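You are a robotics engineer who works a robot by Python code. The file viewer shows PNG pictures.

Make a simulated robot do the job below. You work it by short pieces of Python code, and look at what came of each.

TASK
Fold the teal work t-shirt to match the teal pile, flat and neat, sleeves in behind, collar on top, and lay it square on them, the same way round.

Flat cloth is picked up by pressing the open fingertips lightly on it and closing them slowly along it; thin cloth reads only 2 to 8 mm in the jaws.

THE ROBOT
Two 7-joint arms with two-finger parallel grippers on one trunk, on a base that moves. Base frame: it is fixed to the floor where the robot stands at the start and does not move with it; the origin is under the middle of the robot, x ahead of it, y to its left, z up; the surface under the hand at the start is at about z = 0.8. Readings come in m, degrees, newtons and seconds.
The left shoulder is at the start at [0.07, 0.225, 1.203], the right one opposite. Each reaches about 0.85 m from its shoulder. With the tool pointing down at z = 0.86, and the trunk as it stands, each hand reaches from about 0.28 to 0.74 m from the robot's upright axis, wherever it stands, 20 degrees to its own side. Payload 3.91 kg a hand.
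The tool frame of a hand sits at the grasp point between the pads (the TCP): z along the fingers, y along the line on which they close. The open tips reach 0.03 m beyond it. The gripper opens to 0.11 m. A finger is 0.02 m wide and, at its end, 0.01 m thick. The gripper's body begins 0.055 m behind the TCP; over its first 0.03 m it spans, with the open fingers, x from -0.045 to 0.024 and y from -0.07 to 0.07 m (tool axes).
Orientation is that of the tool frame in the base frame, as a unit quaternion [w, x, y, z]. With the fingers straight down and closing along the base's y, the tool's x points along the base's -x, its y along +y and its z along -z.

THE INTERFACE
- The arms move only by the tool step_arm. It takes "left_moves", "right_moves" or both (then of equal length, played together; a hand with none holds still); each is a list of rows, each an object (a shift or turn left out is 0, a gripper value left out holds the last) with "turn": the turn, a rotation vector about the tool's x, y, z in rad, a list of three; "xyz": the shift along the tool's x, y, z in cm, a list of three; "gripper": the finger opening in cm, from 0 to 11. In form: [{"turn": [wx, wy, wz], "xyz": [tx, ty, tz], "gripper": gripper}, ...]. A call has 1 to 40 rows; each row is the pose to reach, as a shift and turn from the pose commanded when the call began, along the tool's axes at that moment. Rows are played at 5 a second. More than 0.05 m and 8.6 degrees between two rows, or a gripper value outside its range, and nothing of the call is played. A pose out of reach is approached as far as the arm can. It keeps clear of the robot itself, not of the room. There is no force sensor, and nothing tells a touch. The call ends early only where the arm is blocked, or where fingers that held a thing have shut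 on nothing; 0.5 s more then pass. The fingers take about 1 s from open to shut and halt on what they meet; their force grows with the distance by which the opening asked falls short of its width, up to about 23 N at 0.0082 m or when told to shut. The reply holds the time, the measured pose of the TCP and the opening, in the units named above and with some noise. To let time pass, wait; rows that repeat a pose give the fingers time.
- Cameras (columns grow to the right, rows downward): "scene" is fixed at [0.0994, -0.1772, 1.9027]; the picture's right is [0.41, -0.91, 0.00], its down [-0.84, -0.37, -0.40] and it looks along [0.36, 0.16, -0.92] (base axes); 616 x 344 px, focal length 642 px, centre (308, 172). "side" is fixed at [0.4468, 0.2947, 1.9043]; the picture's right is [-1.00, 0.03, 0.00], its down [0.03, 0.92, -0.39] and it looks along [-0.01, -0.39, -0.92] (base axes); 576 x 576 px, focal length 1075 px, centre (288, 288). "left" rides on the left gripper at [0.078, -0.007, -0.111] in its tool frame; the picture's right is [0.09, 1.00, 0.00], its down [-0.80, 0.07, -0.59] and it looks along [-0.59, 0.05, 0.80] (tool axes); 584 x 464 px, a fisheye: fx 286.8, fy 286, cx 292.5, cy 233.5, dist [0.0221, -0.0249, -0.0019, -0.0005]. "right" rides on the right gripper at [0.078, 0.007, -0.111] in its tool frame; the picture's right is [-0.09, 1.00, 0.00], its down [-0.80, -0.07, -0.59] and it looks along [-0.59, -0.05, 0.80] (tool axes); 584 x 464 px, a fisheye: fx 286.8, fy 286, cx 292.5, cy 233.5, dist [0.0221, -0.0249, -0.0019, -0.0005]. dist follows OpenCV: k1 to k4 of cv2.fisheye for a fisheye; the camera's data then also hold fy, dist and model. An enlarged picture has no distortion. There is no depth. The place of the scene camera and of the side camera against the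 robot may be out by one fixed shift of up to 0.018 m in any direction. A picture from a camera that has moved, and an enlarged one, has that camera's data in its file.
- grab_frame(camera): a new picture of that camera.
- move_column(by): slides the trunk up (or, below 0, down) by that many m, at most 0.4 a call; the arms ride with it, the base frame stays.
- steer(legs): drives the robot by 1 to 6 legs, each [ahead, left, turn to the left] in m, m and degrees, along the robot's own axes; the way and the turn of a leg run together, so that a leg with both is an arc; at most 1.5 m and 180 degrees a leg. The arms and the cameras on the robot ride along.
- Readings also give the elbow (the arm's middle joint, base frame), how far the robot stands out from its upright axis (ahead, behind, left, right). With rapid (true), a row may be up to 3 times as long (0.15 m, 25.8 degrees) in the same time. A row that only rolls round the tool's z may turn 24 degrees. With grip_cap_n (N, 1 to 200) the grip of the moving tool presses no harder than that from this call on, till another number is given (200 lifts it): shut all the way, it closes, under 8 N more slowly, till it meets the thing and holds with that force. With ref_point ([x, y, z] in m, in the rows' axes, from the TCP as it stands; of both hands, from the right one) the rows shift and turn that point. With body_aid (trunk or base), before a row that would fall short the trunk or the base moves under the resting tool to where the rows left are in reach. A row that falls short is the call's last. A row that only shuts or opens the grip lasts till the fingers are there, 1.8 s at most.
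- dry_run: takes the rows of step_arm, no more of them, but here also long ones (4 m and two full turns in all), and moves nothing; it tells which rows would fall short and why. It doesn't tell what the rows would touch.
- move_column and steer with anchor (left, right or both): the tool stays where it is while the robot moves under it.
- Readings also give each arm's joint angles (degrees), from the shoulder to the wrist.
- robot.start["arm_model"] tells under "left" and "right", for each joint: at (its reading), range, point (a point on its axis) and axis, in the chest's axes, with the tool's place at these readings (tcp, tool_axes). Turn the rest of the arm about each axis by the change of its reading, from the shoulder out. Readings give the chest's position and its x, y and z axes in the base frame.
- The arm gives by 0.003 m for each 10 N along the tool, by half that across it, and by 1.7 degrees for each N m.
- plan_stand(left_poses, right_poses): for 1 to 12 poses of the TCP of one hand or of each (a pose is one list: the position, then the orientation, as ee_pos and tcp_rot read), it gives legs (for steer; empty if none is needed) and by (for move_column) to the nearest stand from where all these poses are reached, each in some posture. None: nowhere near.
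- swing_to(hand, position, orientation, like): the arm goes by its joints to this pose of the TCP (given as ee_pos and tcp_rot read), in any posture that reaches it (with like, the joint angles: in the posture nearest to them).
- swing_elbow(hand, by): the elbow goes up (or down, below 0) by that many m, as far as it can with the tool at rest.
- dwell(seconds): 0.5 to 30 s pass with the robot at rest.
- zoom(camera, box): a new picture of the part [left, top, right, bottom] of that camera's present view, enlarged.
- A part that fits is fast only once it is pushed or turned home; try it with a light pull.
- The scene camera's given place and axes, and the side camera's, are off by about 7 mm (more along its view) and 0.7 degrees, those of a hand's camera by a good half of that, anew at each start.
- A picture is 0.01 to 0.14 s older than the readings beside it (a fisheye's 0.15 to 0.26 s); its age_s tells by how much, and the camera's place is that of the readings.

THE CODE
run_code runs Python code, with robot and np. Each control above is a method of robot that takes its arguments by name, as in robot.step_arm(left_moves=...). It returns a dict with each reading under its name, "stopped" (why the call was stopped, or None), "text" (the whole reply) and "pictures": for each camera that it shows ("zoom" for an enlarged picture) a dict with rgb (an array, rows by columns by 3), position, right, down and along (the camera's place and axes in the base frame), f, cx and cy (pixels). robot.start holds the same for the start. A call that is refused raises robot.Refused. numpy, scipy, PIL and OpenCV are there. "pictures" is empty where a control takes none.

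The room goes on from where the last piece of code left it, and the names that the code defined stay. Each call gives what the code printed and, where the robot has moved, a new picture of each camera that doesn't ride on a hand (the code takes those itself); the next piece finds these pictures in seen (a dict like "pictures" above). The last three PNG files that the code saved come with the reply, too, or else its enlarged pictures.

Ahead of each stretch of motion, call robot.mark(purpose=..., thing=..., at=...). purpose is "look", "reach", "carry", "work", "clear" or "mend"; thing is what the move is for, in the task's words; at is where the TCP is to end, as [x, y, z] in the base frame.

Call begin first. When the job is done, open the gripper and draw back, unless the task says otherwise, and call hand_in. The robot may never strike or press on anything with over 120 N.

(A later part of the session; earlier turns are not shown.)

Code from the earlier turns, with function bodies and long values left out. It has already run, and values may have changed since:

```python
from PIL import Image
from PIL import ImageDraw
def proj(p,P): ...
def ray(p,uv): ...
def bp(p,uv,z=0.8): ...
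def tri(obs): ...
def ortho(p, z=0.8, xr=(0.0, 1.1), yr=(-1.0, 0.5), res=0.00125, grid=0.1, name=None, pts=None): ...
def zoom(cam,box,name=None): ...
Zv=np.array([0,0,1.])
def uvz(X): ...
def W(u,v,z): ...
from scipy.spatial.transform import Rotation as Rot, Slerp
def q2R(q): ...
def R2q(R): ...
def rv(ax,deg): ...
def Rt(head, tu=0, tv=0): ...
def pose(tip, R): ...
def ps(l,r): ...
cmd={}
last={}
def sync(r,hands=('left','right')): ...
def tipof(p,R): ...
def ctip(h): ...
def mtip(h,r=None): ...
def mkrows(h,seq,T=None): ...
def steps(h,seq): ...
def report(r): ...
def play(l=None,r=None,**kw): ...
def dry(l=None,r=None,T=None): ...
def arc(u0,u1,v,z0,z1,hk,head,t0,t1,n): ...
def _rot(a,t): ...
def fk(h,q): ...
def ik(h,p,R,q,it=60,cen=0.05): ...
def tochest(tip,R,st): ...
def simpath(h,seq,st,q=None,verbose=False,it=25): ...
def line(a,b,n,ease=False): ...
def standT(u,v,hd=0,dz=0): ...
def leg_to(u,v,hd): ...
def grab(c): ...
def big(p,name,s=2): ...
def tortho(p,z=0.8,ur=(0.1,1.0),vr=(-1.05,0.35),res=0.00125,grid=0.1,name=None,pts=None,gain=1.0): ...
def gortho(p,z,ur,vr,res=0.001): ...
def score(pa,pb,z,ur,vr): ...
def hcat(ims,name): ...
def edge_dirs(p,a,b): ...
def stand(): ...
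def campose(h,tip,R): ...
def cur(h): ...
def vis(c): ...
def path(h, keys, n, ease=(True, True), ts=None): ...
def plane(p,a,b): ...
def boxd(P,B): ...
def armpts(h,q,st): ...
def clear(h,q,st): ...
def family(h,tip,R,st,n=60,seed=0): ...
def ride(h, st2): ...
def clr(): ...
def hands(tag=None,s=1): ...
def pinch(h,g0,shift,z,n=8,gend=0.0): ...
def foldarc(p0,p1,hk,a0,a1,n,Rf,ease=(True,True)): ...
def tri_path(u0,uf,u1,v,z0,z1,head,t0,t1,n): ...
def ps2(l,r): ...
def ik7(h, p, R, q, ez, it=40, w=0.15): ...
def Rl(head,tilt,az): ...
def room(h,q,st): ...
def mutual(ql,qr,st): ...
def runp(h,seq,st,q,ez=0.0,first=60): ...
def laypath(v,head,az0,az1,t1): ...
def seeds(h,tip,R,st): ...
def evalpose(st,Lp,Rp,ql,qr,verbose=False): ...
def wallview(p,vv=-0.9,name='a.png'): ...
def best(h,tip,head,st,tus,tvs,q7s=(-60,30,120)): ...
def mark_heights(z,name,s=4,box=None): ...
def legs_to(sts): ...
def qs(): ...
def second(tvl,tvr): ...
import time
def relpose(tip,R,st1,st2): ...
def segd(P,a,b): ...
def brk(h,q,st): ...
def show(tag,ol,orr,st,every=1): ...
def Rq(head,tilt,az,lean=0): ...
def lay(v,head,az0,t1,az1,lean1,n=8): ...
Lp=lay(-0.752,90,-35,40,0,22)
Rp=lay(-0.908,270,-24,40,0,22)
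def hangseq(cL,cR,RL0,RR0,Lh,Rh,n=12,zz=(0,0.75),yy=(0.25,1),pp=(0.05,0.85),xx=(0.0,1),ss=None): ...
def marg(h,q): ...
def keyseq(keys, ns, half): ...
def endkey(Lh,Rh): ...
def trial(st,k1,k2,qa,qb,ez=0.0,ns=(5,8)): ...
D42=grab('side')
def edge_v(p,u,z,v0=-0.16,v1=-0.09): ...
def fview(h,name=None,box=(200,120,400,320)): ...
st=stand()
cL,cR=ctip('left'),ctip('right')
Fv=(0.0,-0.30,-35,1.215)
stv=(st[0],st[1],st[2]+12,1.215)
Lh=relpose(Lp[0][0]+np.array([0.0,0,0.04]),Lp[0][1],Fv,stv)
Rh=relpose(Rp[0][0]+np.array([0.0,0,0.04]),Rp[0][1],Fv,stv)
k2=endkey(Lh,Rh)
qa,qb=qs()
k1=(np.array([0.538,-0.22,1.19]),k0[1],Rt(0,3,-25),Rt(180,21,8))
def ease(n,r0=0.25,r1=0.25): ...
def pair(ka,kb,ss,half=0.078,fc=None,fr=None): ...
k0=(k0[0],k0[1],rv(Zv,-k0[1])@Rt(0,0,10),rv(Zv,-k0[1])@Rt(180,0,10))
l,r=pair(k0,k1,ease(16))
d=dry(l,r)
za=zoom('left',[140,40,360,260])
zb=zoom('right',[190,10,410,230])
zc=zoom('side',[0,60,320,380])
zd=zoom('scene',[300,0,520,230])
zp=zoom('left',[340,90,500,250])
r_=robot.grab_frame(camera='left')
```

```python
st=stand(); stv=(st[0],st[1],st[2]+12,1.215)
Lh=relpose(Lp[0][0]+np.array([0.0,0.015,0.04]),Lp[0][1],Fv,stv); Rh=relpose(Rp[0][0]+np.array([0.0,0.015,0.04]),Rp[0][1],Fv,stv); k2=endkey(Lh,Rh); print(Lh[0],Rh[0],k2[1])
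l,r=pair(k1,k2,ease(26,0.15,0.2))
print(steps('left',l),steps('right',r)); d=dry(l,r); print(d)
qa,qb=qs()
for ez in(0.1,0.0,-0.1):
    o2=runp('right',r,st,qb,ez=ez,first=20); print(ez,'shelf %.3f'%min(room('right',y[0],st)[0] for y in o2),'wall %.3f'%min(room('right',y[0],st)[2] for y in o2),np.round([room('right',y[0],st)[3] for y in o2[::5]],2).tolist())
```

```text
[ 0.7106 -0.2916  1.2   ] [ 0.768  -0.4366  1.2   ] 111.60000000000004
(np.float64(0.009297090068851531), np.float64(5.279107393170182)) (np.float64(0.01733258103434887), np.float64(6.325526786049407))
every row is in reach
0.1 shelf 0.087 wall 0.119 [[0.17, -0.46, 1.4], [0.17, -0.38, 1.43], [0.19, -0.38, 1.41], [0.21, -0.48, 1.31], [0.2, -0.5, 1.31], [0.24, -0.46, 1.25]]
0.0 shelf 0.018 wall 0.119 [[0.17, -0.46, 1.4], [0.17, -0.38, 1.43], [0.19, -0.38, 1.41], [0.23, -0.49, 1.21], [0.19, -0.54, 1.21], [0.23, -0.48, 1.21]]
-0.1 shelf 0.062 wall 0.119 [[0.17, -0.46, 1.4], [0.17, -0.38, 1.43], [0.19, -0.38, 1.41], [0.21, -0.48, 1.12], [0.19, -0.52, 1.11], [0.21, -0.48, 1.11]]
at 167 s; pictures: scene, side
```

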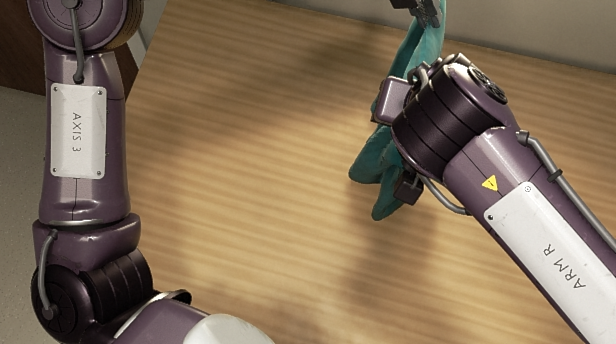

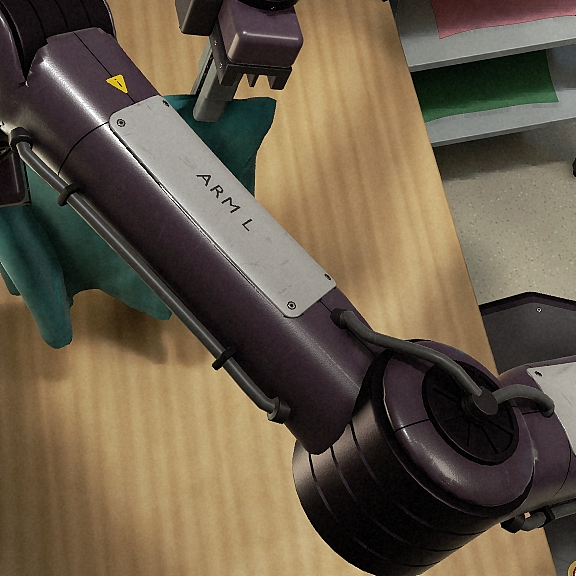

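```python
robot.mark(purpose='carry',thing='folded teal t-shirt',at=[float(a) for a in pose(*r[-1][:2])[:3]])
play(l,r); clr()
L46,R46=hands(s=1.3)
```

```text
t 172.3 stopped None base [0.0184, -0.1008, -15.7] chest z 1.2142
  left tip [ 0.7109 -0.2917  1.2009] err mm [ 0.3 -0.2  0.9] grip 0.0054 q [108.8, 19.9, -140.8, 88.8, 58.1, -80.8, -10.7] elbow [0.4449 0.0386 1.292 ]
  right tip [ 0.7677 -0.4361  1.2006] err mm [-0.4  0.5  0.6] grip 0.0042 q [102.6, 2.2, -146.2, 51.1, 32.9, -40.0, 38.7] elbow [ 0.233  -0.4588  1.264 ]
  shelf clearance right 0.106 stand [  0.001  -0.102 -25.4     1.214]
at 174 s; pictures: scene, side, h.png
```

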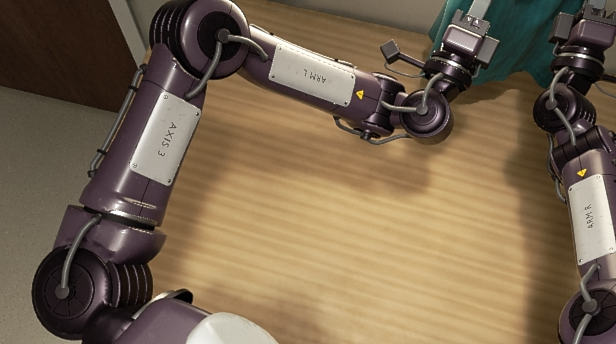

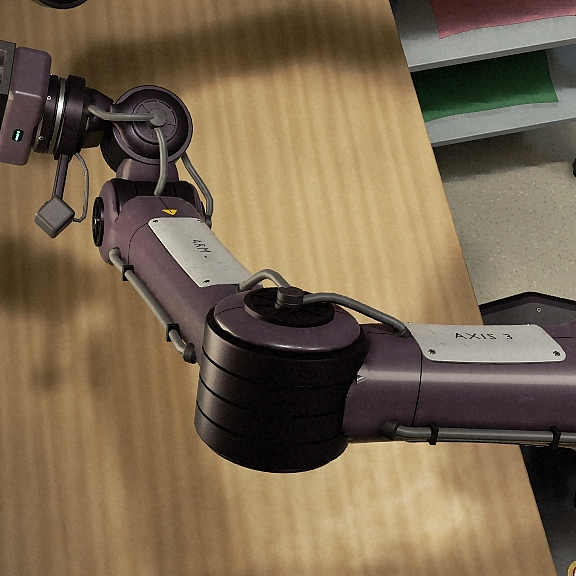

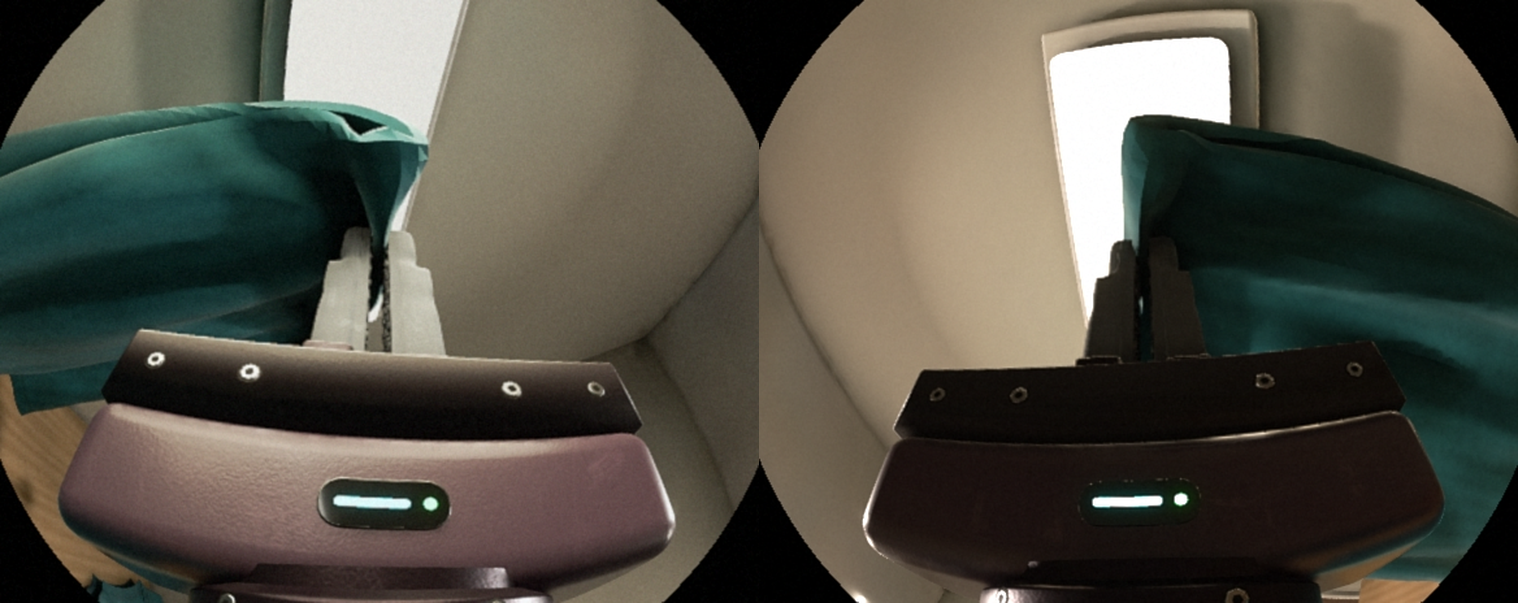

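```python
zs=zoom('scene',[400,0,616,121]); ZS46=zs
Image.fromarray(np.clip(zs['rgb']*1.7,0,255).astype(np.uint8)).resize((1232,688),Image.LANCZOS).save('a.png')
tortho(zs,0.86,(0.6,0.9),(-0.55,-0.15),0.0005,0.05,'b.png',gain=1.7)
za=zoom('left',[0,60,260,464]); zb=zoom('right',[324,60,584,464])
hcat([Image.fromarray(np.clip(za['rgb']*1.6,0,255).astype(np.uint8)).rotate(90,expand=True),Image.fromarray(np.clip(zb['rgb']*2.2,0,255).astype(np.uint8)).rotate(-90,expand=True)],'c.png')
```

```text
at 178 s; pictures: a.png, b.png, c.png
```

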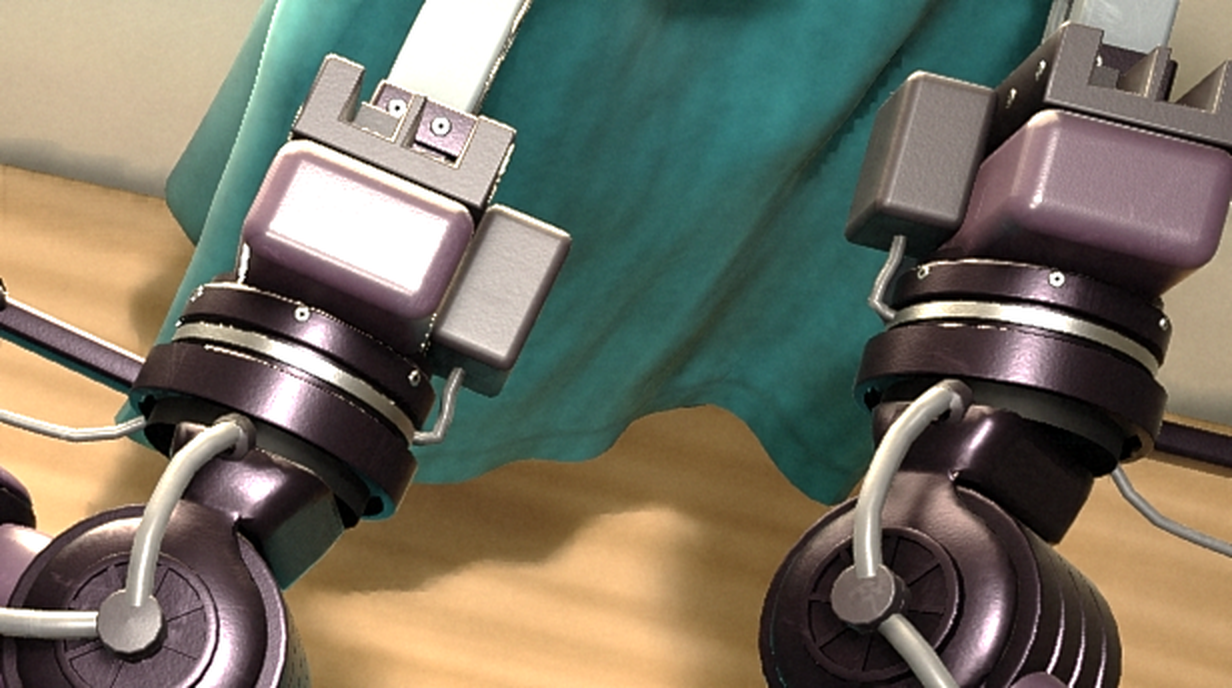

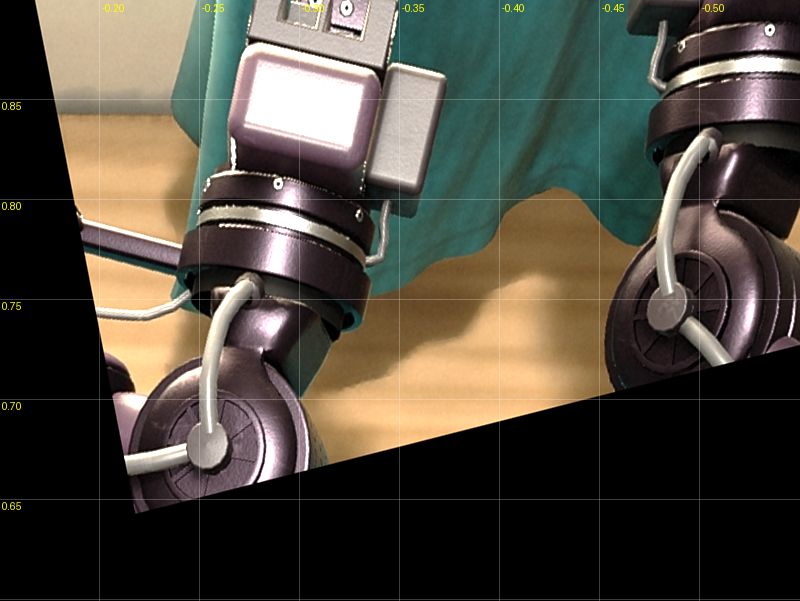

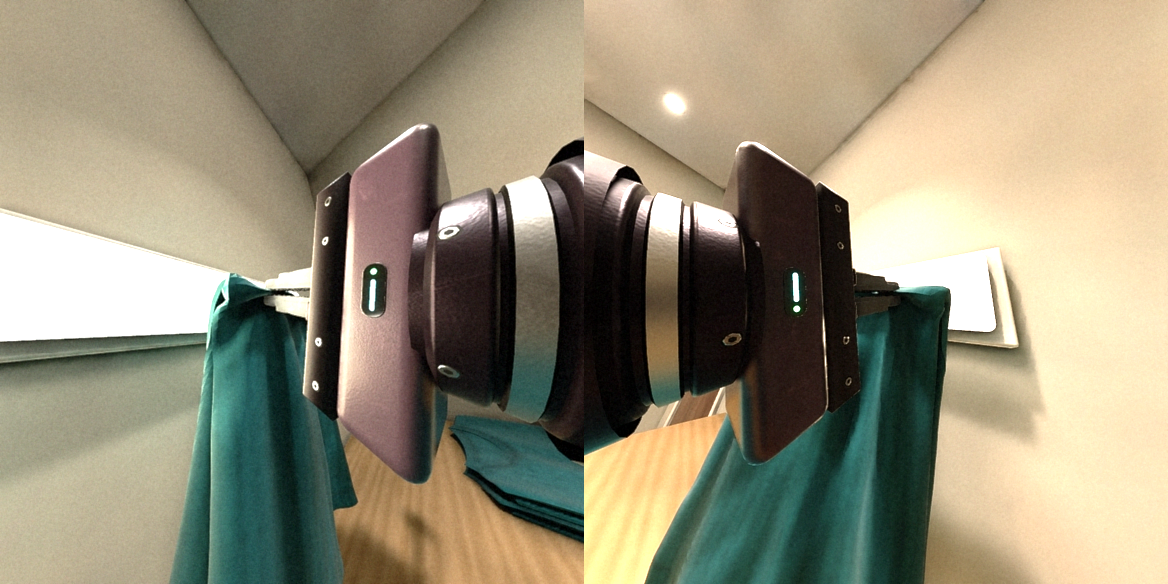

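```python
robot.mark(purpose='carry',thing='folded teal t-shirt',at=[float(a) for a in cmd['right'][0]])
keep={h:[cmd[h][0].copy(),cmd[h][1].copy()] for h in('left','right')}
r=robot.move_column(by=-0.165,anchor='both'); sync(r); report(r); clr()
for h in keep: print(h,'moved mm',np.round((cmd[h][0]-keep[h][0])*1000,1))
qa,qb=qs()
for Fs in [(0.0,-0.30,-35,1.05),(0.0,-0.31,-40,1.05),(0.02,-0.31,-35,1.05)]:
  for azl,azr in [(-35,-24),(-25,-20),(-18,-18),(-10,-16)]:
    Lp2=lay(-0.753,90,azl,40,0,22); Rp2=lay(-0.909,270,azr,40,0,22)
    Lp2=[(Lp2[0][0]+[0.03,0,0.03],Lp2[0][1],None)]+Lp2; Rp2=[(Rp2[0][0]+[0.03,0,0.03],Rp2[0][1],None)]+Rp2
    o3=runp('left',Lp2,Fs,qa,ez=0.02); o4=runp('right',Rp2,Fs,np.radians([89,36,-88,70,20,-22,-9]))
    print(Fs,azl,azr,'eL',np.round([x[1] for x in o3],3),'eR %.3f'%max(x[1] for x in o4),'mut %.3f'%min(mutual(x[0],y[0],Fs) for x,y in zip(o3,o4)),'Rsh %.3f br %.3f wall %.3f Lsh %.3f'%(min(room('right',y[0],Fs)[0] for y in o4),min(brk('right',y[0],Fs) for y in o4),min(room('right',y[0],Fs)[2] for y in o4),min(room('left',y[0],Fs)[0] for y in o3)),'q4',np.degrees(o3[0][0][3]).round(),np.degrees(o4[0][0][3]).round())
```

```text
t 181.8 stopped None base [0.0184, -0.1008, -15.7] chest z 1.0501
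  left tip [ 0.71   -0.2914  1.2007] err mm [0. 0. 0.] grip 0.0054 q [106.9, 34.0, -104.2, 93.9, 28.6, -70.6, -17.2] elbow [0.4473 0.1062 1.121 ]
  right tip [ 0.7679 -0.4366  1.2011] err mm [0. 0. 0.] grip 0.0042 q [118.0, 6.0, -136.1, 54.4, 17.5, -29.4, 42.9] elbow [ 0.2028 -0.4638  1.178 ]
  shelf clearance right 0.093 stand [  0.001  -0.102 -25.4     1.05 ]
left moved mm [-0.6 -0.1  0.7]
right moved mm [-0.1 -0.   1.1]
(0.0, -0.3, -35, 1.05) -35 -24 eL [0.    0.    0.    0.    0.    0.    0.    0.    0.003] eR 0.000 mut 0.037 Rsh 0.020 br 0.003 wall 0.028 Lsh 0.033 q4 72.0 60.0
(0.0, -0.3, -35, 1.05) -25 -20 eL [0.    0.    0.    0.    0.    0.    0.    0.    0.003] eR 0.000 mut 0.037 Rsh 0.020 br -0.002 wall 0.027 Lsh 0.023 q4 64.0 59.0
(0.0, -0.3, -35, 1.05) -18 -18 eL [0.    0.    0.    0.    0.    0.    0.    0.    0.003] eR 0.000 mut 0.036 Rsh 0.019 br -0.005 wall 0.024 Lsh 0.019 q4 55.0 59.0
(0.0, -0.3, -35, 1.05) -10 -16 eL [0.    0.    0.    0.    0.    0.    0.    0.    0.003] eR 0.000 mut 0.021 Rsh 0.018 br -0.009 wall 0.020 Lsh 0.016 q4 42.0 58.0
(0.0, -0.31, -40, 1.05) -35 -24 eL [0.    0.    0.    0.    0.    0.    0.    0.    0.002] eR 0.000 mut 0.035 Rsh 0.020 br 0.003 wall 0.028 Lsh 0.033 q4 81.0 54.0
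(0.0, -0.31, -40, 1.05) -25 -20 eL [0.    0.    0.    0.    0.    0.    0.    0.007 0.002] eR 0.000 mut 0.035 Rsh 0.020 br -0.001 wall 0.027 Lsh 0.023 q4 72.0 53.0
(0.0, -0.31, -40, 1.05) -18 -18 eL [0.    0.    0.    0.    0.    0.    0.01  0.013 0.002] eR 0.000 mut 0.035 Rsh 0.019 br -0.005 wall 0.024 Lsh 0.019 q4 64.0 53.0
(0.0, -0.31, -40, 1.05) -10 -16 eL [0.    0.    0.    0.    0.    0.014 0.022 0.018 0.002] eR 0.000 mut 0.019 Rsh 0.018 br -0.008 wall 0.020 Lsh 0.016 q4 52.0 52.0
(0.02, -0.31, -35, 1.05) -35 -24 eL [0.    0.    0.    0.    0.    0.    0.    0.    0.005] eR 0.000 mut 0.039 Rsh 0.020 br 0.003 wall 0.028 Lsh 0.033 q4 77.0 68.0
(0.02, -0.31, -35, 1.05) -25 -20 eL [0.    0.    0.    0.    0.    0.    0.    0.    0.005] eR 0.000 mut 0.038 Rsh 0.020 br -0.004 wall 0.027 Lsh 0.023 q4 69.0 68.0
(0.02, -0.31, -35, 1.05) -18 -18 eL [0.    0.    0.    0.    0.    0.    0.003 0.004 0.005] eR 0.000 mut 0.036 Rsh 0.019 br -0.007 wall 0.024 Lsh 0.019 q4 60.0 67.0
(0.02, -0.31, -35, 1.05) -10 -16 eL [0.    0.    0.    0.    0.    0.006 0.014 0.01  0.005] eR 0.000 mut 0.022 Rsh 0.018 br -0.010 wall 0.020 Lsh 0.016 q4 47.0 66.0
at 182 s; pictures: scene, side
```

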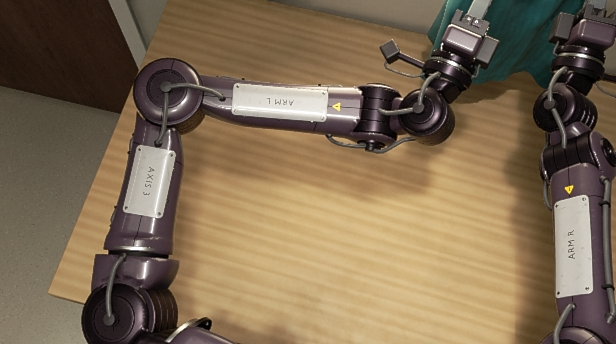

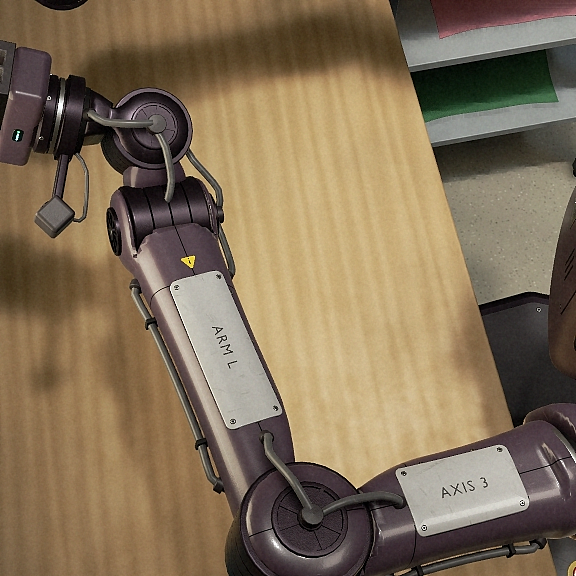

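```python
robot.mark(purpose='carry',thing='folded teal t-shirt',at=[float(a) for a in W(0.585,-0.90,1.16)])
r=robot.swing_elbow(hand='right',by=-0.13); sync(r); report(r); clr()
st=stand(); F=(0.0,-0.30,-35,st[3])
A_L=(np.array([0.615,-0.7535,1.172]),Rl(90,112,-20)); A_R=(np.array([0.615,-0.9095,1.172]),Rl(270,112,-20))
Lh=relpose(*A_L,F,st); Rh=relpose(*A_R,F,st); print(Lh[0],Rh[0])
l=path('left',[(Lh[0],Lh[1],None)],12); r=path('right',[(Rh[0],Rh[1],None)],12)
print(steps('left',l),steps('right',r),'spacing',np.round([np.linalg.norm(a[0]-b[0]) for a,b in zip(l,r)],4)); d=dry(l,r); print(d)
if d.startswith('every') and uvz(np.array(last['right_elbow']))[2]<1.08:
    play(l,r); clr()
    L47,R47=hands(s=1.3)
```

```text
t 184.5 stopped None base [0.0184, -0.1008, -15.7] chest z 1.0494
  left tip [ 0.7099 -0.2916  1.2003] err mm [0. 0. 0.] grip 0.0054 q [106.9, 34.0, -104.1, 93.9, 28.5, -70.6, -17.2] elbow [0.4473 0.1062 1.12  ]
  right tip [ 0.7679 -0.4364  1.2003] err mm [0. 0. 0.] grip 0.0042 q [88.5, 12.4, -74.9, 54.9, 13.0, -15.3, -17.0] elbow [ 0.2138 -0.5002  1.047 ]
  shelf clearance right 0.113 stand [  0.001  -0.102 -25.4     1.049]
[ 0.6832 -0.447   1.172 ] [ 0.7092 -0.6009  1.172 ]
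(np.float64(0.016007886412218994), np.float64(0.3271695515388106)) (np.float64(0.017161848153177006), np.float64(0.8045269067254281)) spacing [0.1558 0.1556 0.1554 0.1552 0.1551 0.1551 0.1551 0.1552 0.1554 0.1557
 0.1559 0.156 ]
every row is in reach
t 188.7 stopped None base [0.0184, -0.1008, -15.7] chest z 1.0503
  left tip [ 0.6817 -0.4463  1.1709] err mm [-1.5  0.7 -1.1] grip 0.0054 q [101.8, 2.6, -106.9, 62.9, 28.5, -74.9, -14.2] elbow [ 0.4216 -0.0558  1.106 ]
  right tip [ 0.7094 -0.6002  1.1718] err mm [ 0.3  0.7 -0.2] grip 0.0042 q [83.0, 29.5, -73.1, 61.3, 16.7, -10.5, -17.4] elbow [ 0.1528 -0.5658  1.023 ]
  shelf clearance right 0.067 stand [  0.001  -0.102 -25.4     1.05 ]
at 190 s; pictures: scene, side, h.png
```

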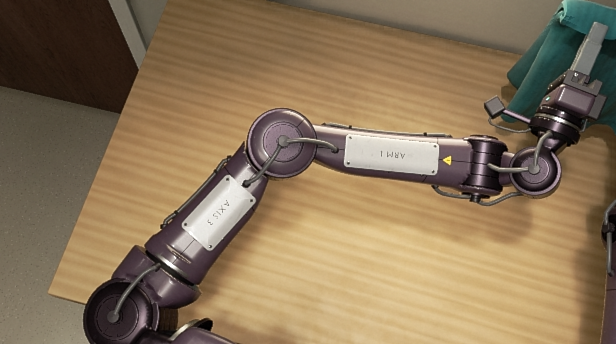

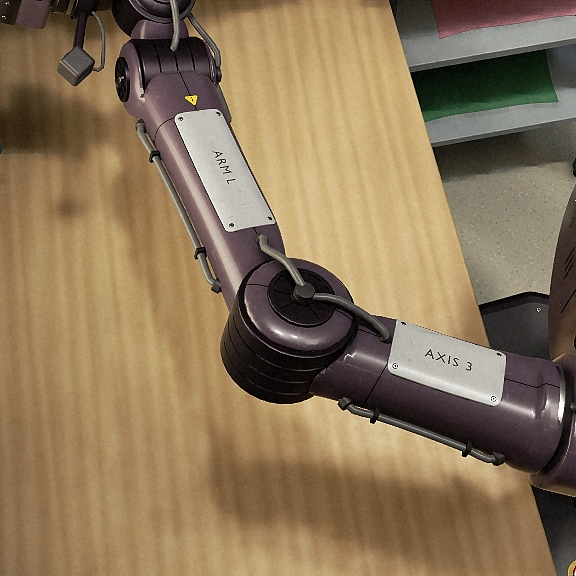

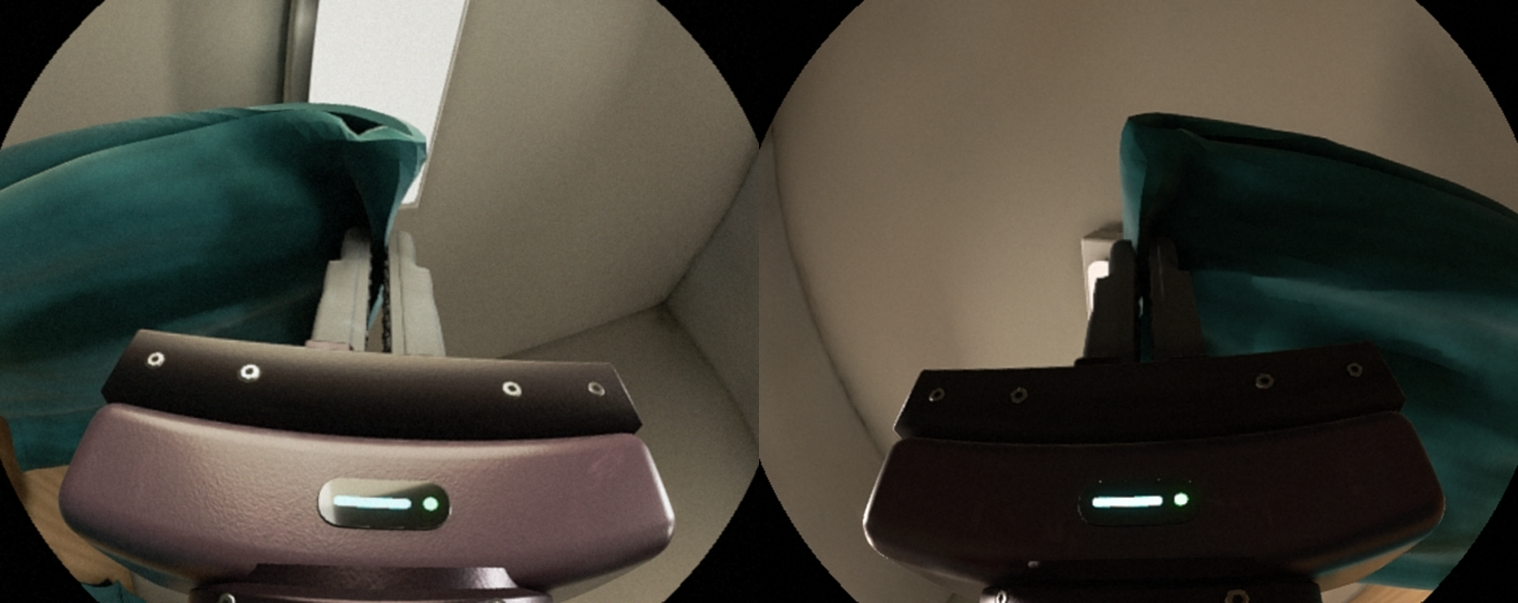

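```python
zs=zoom('scene',[440,0,616,176]); ZS47=zs; print(zs['rgb'].shape)
I=Image.fromarray(np.clip(zs['rgb']*1.7,0,255).astype(np.uint8)); I=I.resize((I.width*2,I.height*2),Image.LANCZOS); D=ImageDraw.Draw(I)
tl_,tr_=ctip('left'),ctip('right'); e=(tl_-tr_)/np.linalg.norm(tl_-tr_); n_=np.array([e[1],-e[0],0]); mid=(tl_+tr_)/2
def poly(p,pts,D,s,col):
    a=proj(p,np.array([W(*q) for q in pts]))*s; D.line([tuple(x) for x in a],fill=col,width=1)
for off,col in((0.0,(255,0,0)),(0.03,(255,255,0))):
    box=[mid+n_*off+e*w+np.array([0,0,dz]) for w,dz in((0.137,0),(0.137,-0.29),(0.08,-0.325),(-0.08,-0.325),(-0.137,-0.29),(-0.137,0),(0.137,0))]
    poly(zs,box,D,2,col)
I.save('a.png')
zs2=zoom('side',[0,100,100,200]); Image.fromarray(zs2['rgb']).save('b.png')
L47b,R47b=grab('left'),grab('right'); out=[]
for p,rot,g in((L47b,90,1.6),(R47b,-90,2.5)):
    I=Image.fromarray(np.clip(p['rgb']*g,0,255).astype(np.uint8)).resize((584*2,464*2),Image.LANCZOS); D=ImageDraw.Draw(I)
    for off,col in((0.0,(255,0,0)),(0.03,(255,255,0))):
        box=[mid+n_*off+e*w+np.array([0,0,dz]) for w,dz in((0.137,0),(0.137,-0.29),(0.08,-0.325),(-0.08,-0.325),(-0.137,-0.29),(-0.137,0),(0.137,0))]
        pts=[a+(b-a)*s for a,b in zip(box[:-1],box[1:]) for s in np.linspace(0,1,12)]
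        poly(p,pts,D,2,col)
    out.append(I.rotate(rot,expand=True).crop((0,450,928,1168)))
hcat(out,'c.png')
```

```text
(344, 616, 3)
at 190 s; pictures: a.png, b.png, c.png
```

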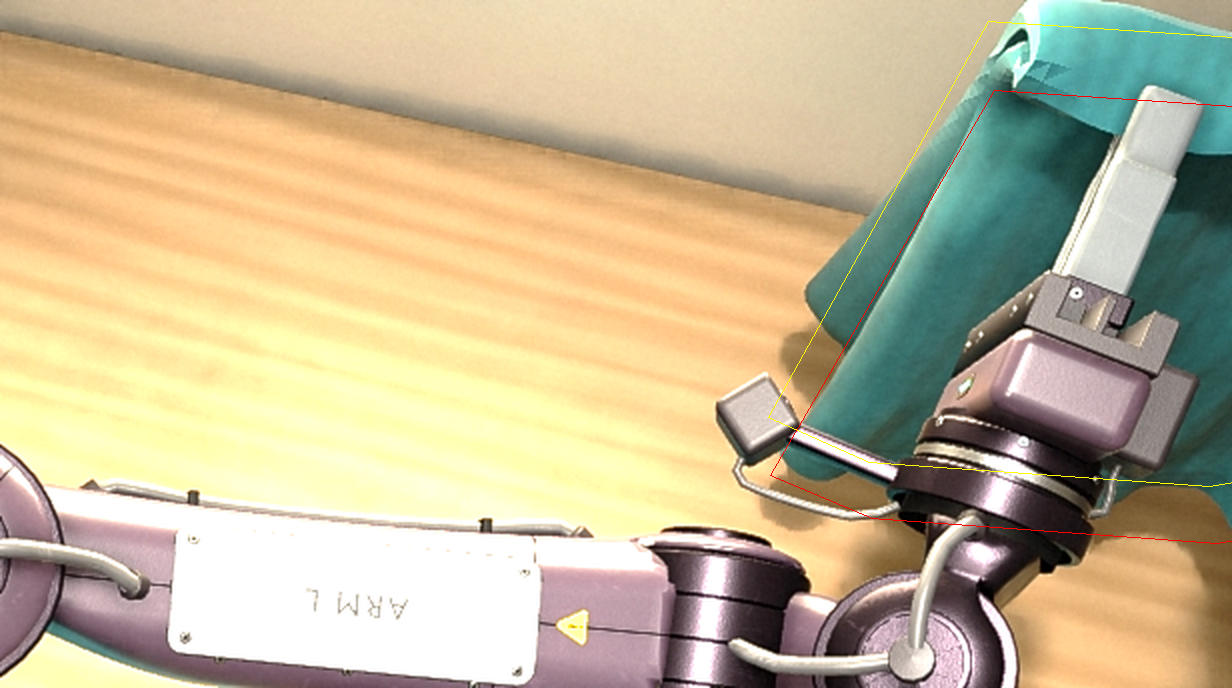

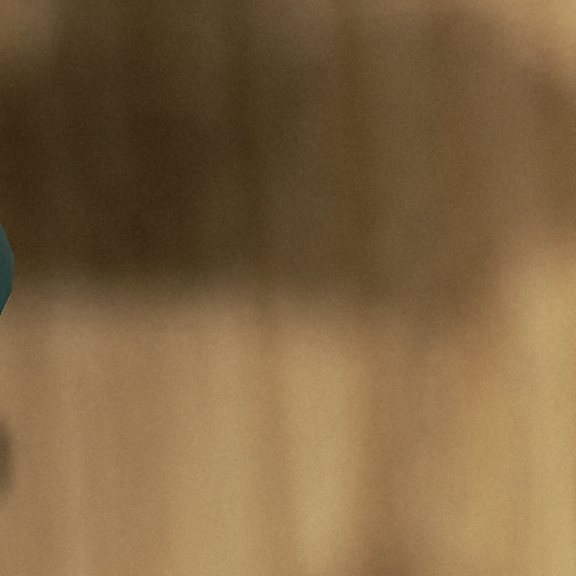

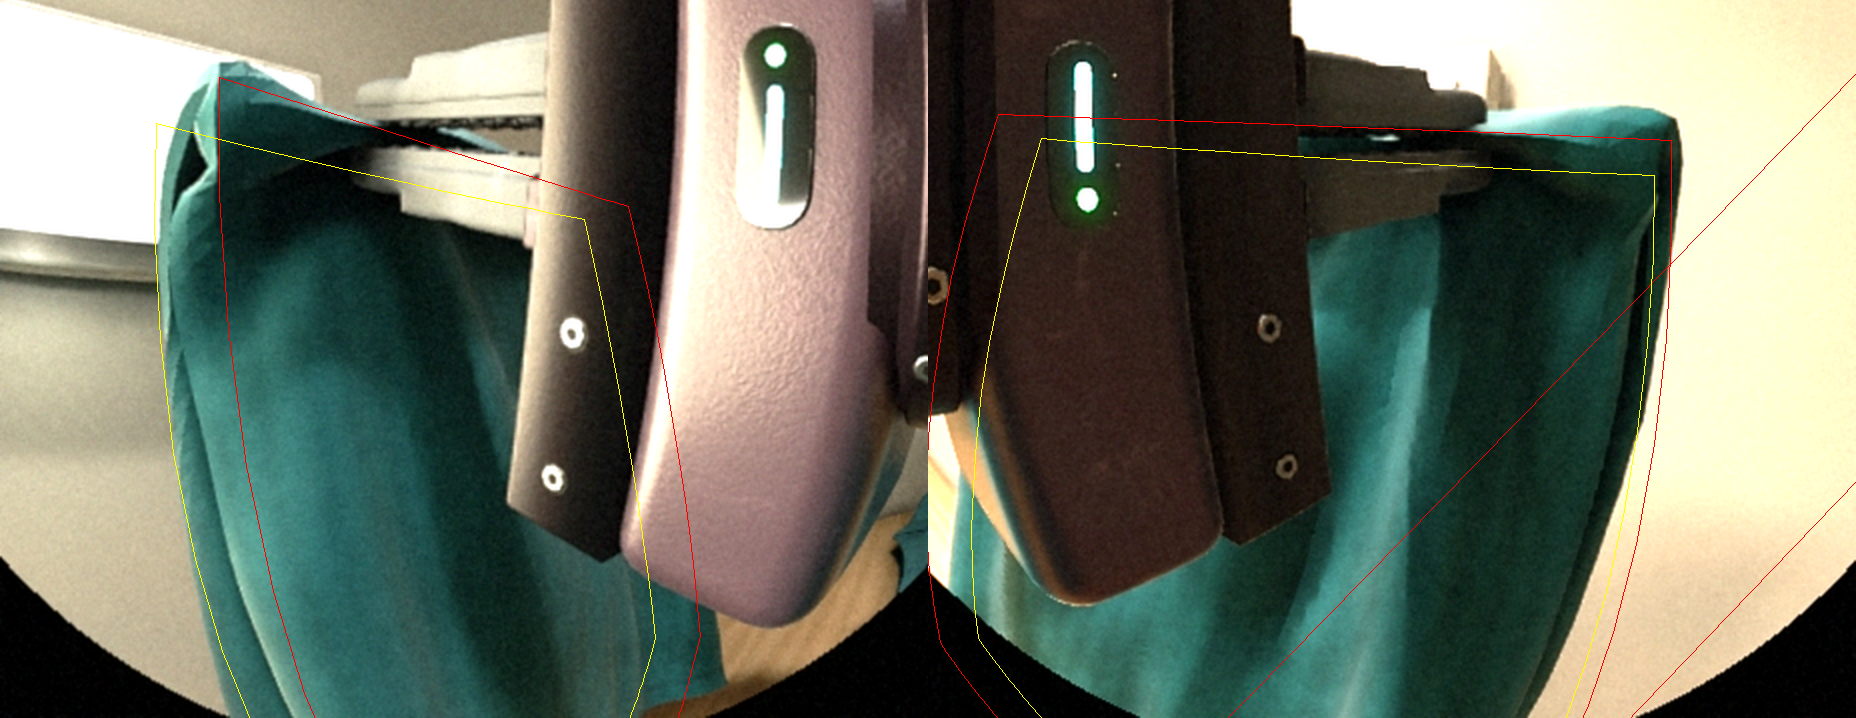

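```python
def loc(X): 
    q=uvz(X)-mid; return np.round([q@n_,q@e,q[2]],3)
try:
    X=tri([(ZS47,(796/2,468/2)),(zs2,(8,285))]); print('hem left corner',X)
except Exception as ex: print(ex)
def laykeys(azl=-20,azr=-20,tEnd=45,lean=20,uE=0.268,zE=0.862,vL=-0.7535,vR=-0.9095):
    out={}
    for h,head,az,v in(('left',90,azl,vL),('right',270,azr,vR)):
        R0=Rl(head,112,az); R1=Rq(head,tEnd,0,lean); sl=Slerp([0,1],Rot.from_matrix([R0,R1]))
        pts=[(0.592,1.165,0.0),(0.545,1.115,0.0),(0.48,1.06,0.12),(0.41,0.997,0.38),(0.335,0.925,0.7),(uE,zE,1.0)]
        out[h]=[(np.array([u,v,z]),sl(f).as_matrix(),None) for u,z,f in pts]
    return out
qa,qb=qs()
for Fs in [(0.0,-0.30,-35),(0.0,-0.305,-33),(-0.02,-0.305,-33),(-0.03,-0.31,-32)]:
  for tEnd,lean in((45,20),(40,25),(55,25),(35,15)):
    K=laykeys(tEnd=tEnd,lean=lean); F4=Fs+(1.05,)
    den={h:sum([line(a,b,3) for a,b in zip(K[h][:-1],K[h][1:])],[K[h][0]]) for h in K}
    o3=runp('left',den['left'],F4,qa,ez=0.04); o4=runp('right',den['right'],F4,qb,ez=-0.02)
    print(Fs,tEnd,lean,'e %.3f %.3f'%(max(x[1] for x in o3),max(x[1] for x in o4)),'mut %.3f'%min(mutual(x[0],y[0],F4) for x,y in zip(o3,o4)),'Rsh %.3f br %.3f wall %.3f'%(min(room('right',y[0],F4)[0] for y in o4),min(brk('right',y[0],F4) for y in o4),min(room('right',y[0],F4)[2] for y in o4)),dry(den['left'],den['right'],T=standT(*Fs))[:170])
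```

```text
hem left corner (array([ 0.7269, -0.2807,  0.9124]), [0.008100318644746207, 0.008100318644746205])
(0.0, -0.3, -35) 45 20 e 0.022 0.000 mut 0.037 Rsh 0.039 br 0.018 wall 0.020 left hand would fall short: row 13, 14, 15, 16 (row 13: the arm would meet the robot's body; short by 0.025 m and 6.0 degrees; no clear posture reaches the last pose from
(0.0, -0.3, -35) 40 25 e 0.004 0.000 mut 0.033 Rsh 0.039 br 0.018 wall 0.029 left hand would fall short: row 14, 15, 16 (row 14: the arm would meet the robot's body; short by 0.023 m and 6.0 degrees; no clear posture reaches the last pose from her
(0.0, -0.3, -35) 55 25 e 0.026 0.000 mut 0.034 Rsh 0.039 br 0.018 wall 0.021 left hand would fall short: row 14, 15, 16 (row 14: the arm would meet the robot's body; short by 0.028 m and 6.0 degrees; no clear posture reaches the last pose from her
(0.0, -0.3, -35) 35 15 e 0.031 0.000 mut 0.037 Rsh 0.039 br 0.018 wall 0.014 left hand would fall short: row 11, 12, 13, 14, 15, 16 (row 11: the arm would meet the robot's body; short by 0.02 m and 5.0 degrees; no clear posture reaches the last po
(0.0, -0.305, -33) 45 20 e 0.030 0.000 mut 0.037 Rsh 0.039 br 0.018 wall 0.020 left hand would fall short: row 12, 13, 14, 15, 16 (row 12: the arm would meet the robot's body; short by 0.005 m and 1.0 degrees; no clear posture reaches the last pose 
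(0.0, -0.305, -33) 40 25 e 0.012 0.000 mut 0.034 Rsh 0.039 br 0.018 wall 0.029 left hand would fall short: row 13, 14, 15, 16 (row 13: the arm would meet the robot's body; short by 0.008 m and 2.0 degrees; no clear posture reaches the last pose from
(0.0, -0.305, -33) 55 25 e 0.033 0.000 mut 0.036 Rsh 0.039 br 0.018 wall 0.021 left hand would fall short: row 13, 14, 15, 16 (row 13: the arm would meet the robot's body; short by 0.015 m and 3.0 degrees; no clear posture reaches the last pose from
(0.0, -0.305, -33) 35 15 e 0.038 0.000 mut 0.037 Rsh 0.039 br 0.018 wall 0.014 left hand would fall short: row 11, 12, 13, 14, 15, 16 (row 11: the arm would meet the robot's body; short by 0.02 m and 5.0 degrees; no clear posture reaches the last po
(-0.02, -0.305, -33) 45 20 e 0.019 0.000 mut 0.037 Rsh 0.039 br 0.018 wall 0.020 left hand would fall short: row 13, 14, 15, 16 (row 13: the arm would meet the robot's body; short by 0.012 m and 3.0 degrees; no clear posture reaches the last pose from
(-0.02, -0.305, -33) 40 25 e 0.001 0.000 mut 0.033 Rsh 0.039 br 0.018 wall 0.029 left hand would fall short: row 14, 15, 16 (row 14: the arm would meet the robot's body; short by 0.01 m and 3.0 degrees; no clear posture reaches the last pose from here
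(-0.02, -0.305, -33) 55 25 e 0.021 0.000 mut 0.036 Rsh 0.039 br 0.018 wall 0.021 left hand would fall short: row 14, 15, 16 (row 14: the arm would meet the robot's body; short by 0.015 m and 3.0 degrees; no clear posture reaches the last pose from her
(-0.02, -0.305, -33) 35 15 e 0.029 0.000 mut 0.037 Rsh 0.039 br 0.018 wall 0.014 left hand would fall short: row 12, 13, 14, 15, 16 (row 12: the arm would meet the robot's body; short by 0.03 m and 8.0 degrees; no clear posture reaches the last pose f
(-0.03, -0.31, -32) 45 20 e 0.015 0.000 mut 0.037 Rsh 0.039 br 0.018 wall 0.020 left hand would fall short: row 14, 15, 16 (row 14: the arm would meet the robot's body; short by 0.03 m and 7.0 degrees; no clear posture reaches the last pose from here
(-0.03, -0.31, -32) 40 25 e 0.000 0.000 mut 0.032 Rsh 0.039 br 0.018 wall 0.029 left hand would fall short: row 15, 16 (row 15: the arm would meet the robot's body; short by 0.028 m and 8.0 degrees; no clear posture reaches the last pose from here; i
(-0.03, -0.31, -32) 55 25 e 0.016 0.000 mut 0.035 Rsh 0.039 br 0.018 wall 0.021 left hand would fall short: row 14, 15, 16 (row 14: the arm would meet the robot's body; short by 0.007 m and 2.0 degrees; no clear posture reaches the last pose from her
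(-0.03, -0.31, -32) 35 15 e 0.026 0.000 mut 0.037 Rsh 0.039 br 0.018 wall 0.014 left hand would fall short: row 12, 13, 14, 15, 16 (row 12: the arm would meet the robot's body; short by 0.019 m and 5.0 degrees; no clear posture reaches the last pose
at 190 s; pictures: scene, side
```

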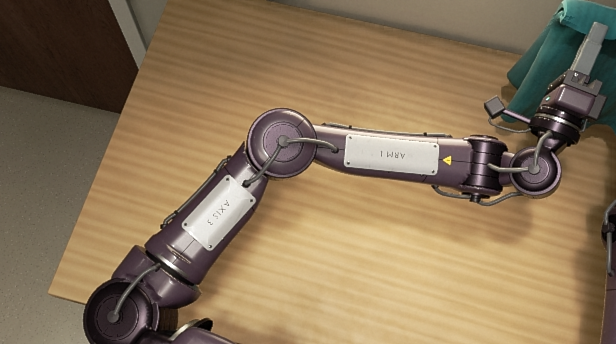

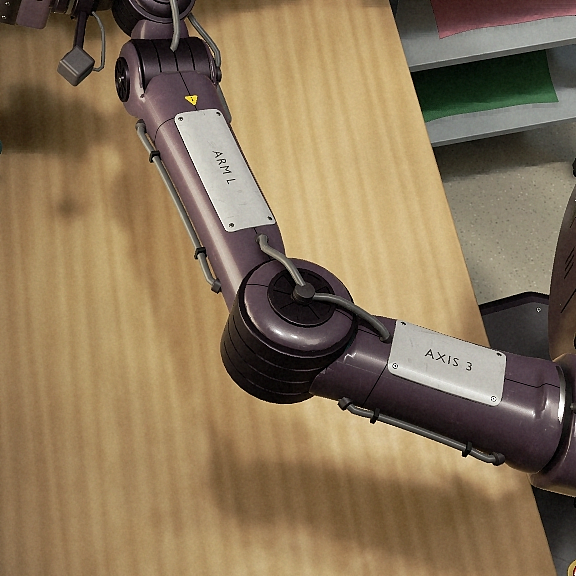

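```python
import re
print(loc(X[0]))
def dense(K,n=3): return sum([line(a,b,n) for a,b in zip(K[:-1],K[1:])],[K[0]])
def short(t):
    if t.startswith('every'): return 'ok'
    m=re.search(r'row (\d+): ([^;]*); short by ([\d.]+) m',t); return '%s:%s'%(m.group(1),m.group(2).split()[-1][:4]) if m else t[:30]
t0=time.time()
for Fs in [(0.0,-0.30,-35),(-0.04,-0.305,-35),(0.0,-0.305,-42),(-0.04,-0.305,-42),(0.0,-0.305,-50),(-0.07,-0.305,-35)]:
    row=[]
    for tEnd,lean in((30,25),(45,25),(60,25),(30,35),(45,35),(60,35),(45,45),(60,45)):
        K=laykeys(tEnd=tEnd,lean=lean)
        row.append('%d/%d %s'%(tEnd,lean,short(dry(dense(K['left'],2),None,T=standT(*Fs)))))
    K=laykeys(tEnd=45,lean=20)
    print(Fs,row,'R',short(dry(None,dense(K['right'],2),T=standT(*Fs))))
print(time.time()-t0)
```

```text
[-0.006  0.128 -0.26 ]
(0.0, -0.3, -35) ['30/25 9:body', '45/25 10:body', '60/25 9:body', '30/35 ok', '45/35 ok', '60/35 10:body', '45/45 ok', '60/45 11:body'] R ok
(-0.04, -0.305, -35) ['30/25 10:body', '45/25 11:body', '60/25 11:body', '30/35 ok', '45/35 ok', '60/35 ok', '45/45 ok', '60/45 ok'] R ok
(0.0, -0.305, -42) ['30/25 7:body', '45/25 8:body', '60/25 7:body', '30/35 ok', '45/35 ok', '60/35 8:body', '45/45 ok', '60/45 9:shou'] R 1:arm
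(-0.04, -0.305, -42) ['30/25 8:body', '45/25 ok', '60/25 9:body', '30/35 ok', '45/35 ok', '60/35 ok', '45/45 ok', '60/45 ok'] R 1:arm
(0.0, -0.305, -50) ['30/25 6:body', '45/25 6:body', '60/25 6:body', '30/35 6:body', '45/35 6:body', '60/35 6:body', '45/45 8:body', '60/45 7:body'] R 1:arm
(-0.07, -0.305, -35) ['30/25 11:body', '45/25 ok', '60/25 ok', '30/35 ok', '45/35 ok', '60/35 ok', '45/45 ok', '60/45 ok'] R ok
11.035744428634644
at 190 s; pictures: scene, side
```

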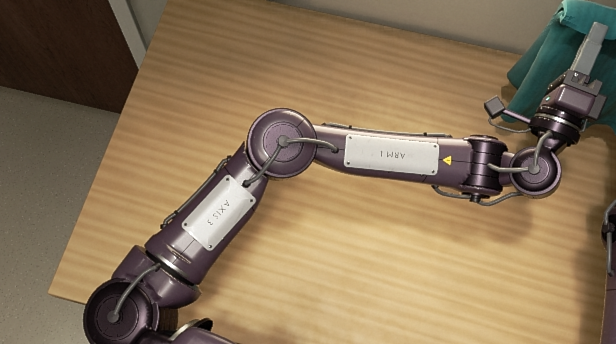

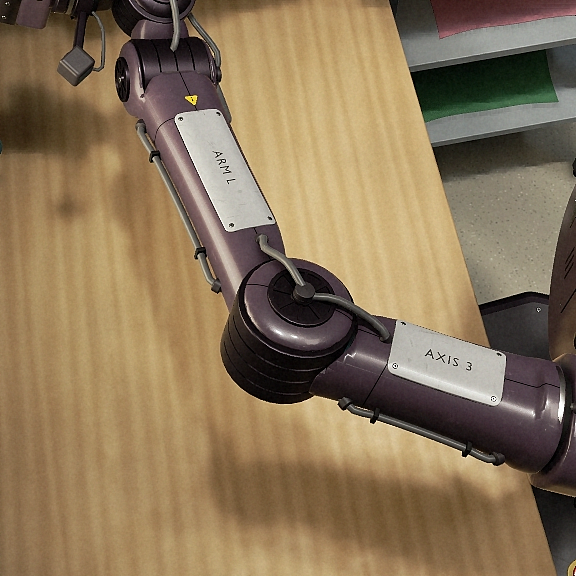

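```python
print({k:v for k,v in last.items() if 'out' in k or 'stand' in k}); print([k for k in last])
sd=grab('side')
st=stand()
def basering(st,r): return [(st[0]+r*np.cos(a),st[1]+r*np.sin(a)) for a in np.linspace(0,2*np.pi,60)]
hcat([tortho(D42,z,(-0.15,0.35),(-1.0,0.1),0.002,0.1,pts=basering(st,0.3),gain=1.5) for z in(0.0,0.15,0.3)],'a.png')
K=laykeys(tEnd=45,lean=25)
lp=[pose(*K['left'][i][:2]) for i in(0,3,5)]; rp=[pose(*K['right'][i][:2]) for i in(0,3,5)]
print(ps2(lp,rp))
for tgt in[(-0.07,-0.305,-35),(-0.07,-0.33,-35),(0.0,-0.305,-35),(-0.07,-0.40,-35)]:
    Rz=rv(Zv,tgt[2]); b=np.array([tgt[0],tgt[1],0])
    def far(y,ang,d=0.80):
        sh=np.array([0.07,y,1.2]); dirn=np.array([np.cos(np.radians(ang)),np.sin(np.radians(ang)),0]); tip=b+Rz@(sh+dirn*(d+0.06))
        return pose(tip,Rl(90 if y>0 else 270,90,ang+tgt[2]))
    print(tgt,ps2([far(0.225,-15),far(0.225,100)],[far(-0.225,-30),far(-0.225,-100),far(-0.225,15)]))
```

```text
{'stands out': [0.86, 0.26, 0.29, 0.43], "left joints allow a turn about the tool's z of": [200.0, -230.0], "right joints allow a turn about the tool's z of": [270.0, -210.0]}
['stopped', 'text', 'clock', 'left_ee_pos', 'left_tcp_rot', 'left_grip_width', 'left_joint angles', 'left_elbow', 'right_ee_pos', 'right_tcp_rot', 'right_grip_width', 'right_joint angles', 'right_elbow', 'trunk travel left (down, up)', 'robot x, y, heading', 'stands out', 'chest position', 'chest axes', 'arm_model', "left joints allow a turn about the tool's z of", "right joints allow a turn about the tool's z of"]
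([-0.028, -0.338], -40.4, 1.15)
(-0.07, -0.305, -35) None
(-0.07, -0.33, -35) None
(0.0, -0.305, -35) None
(-0.07, -0.4, -35) None
at 190 s; pictures: scene, side, a.png
```

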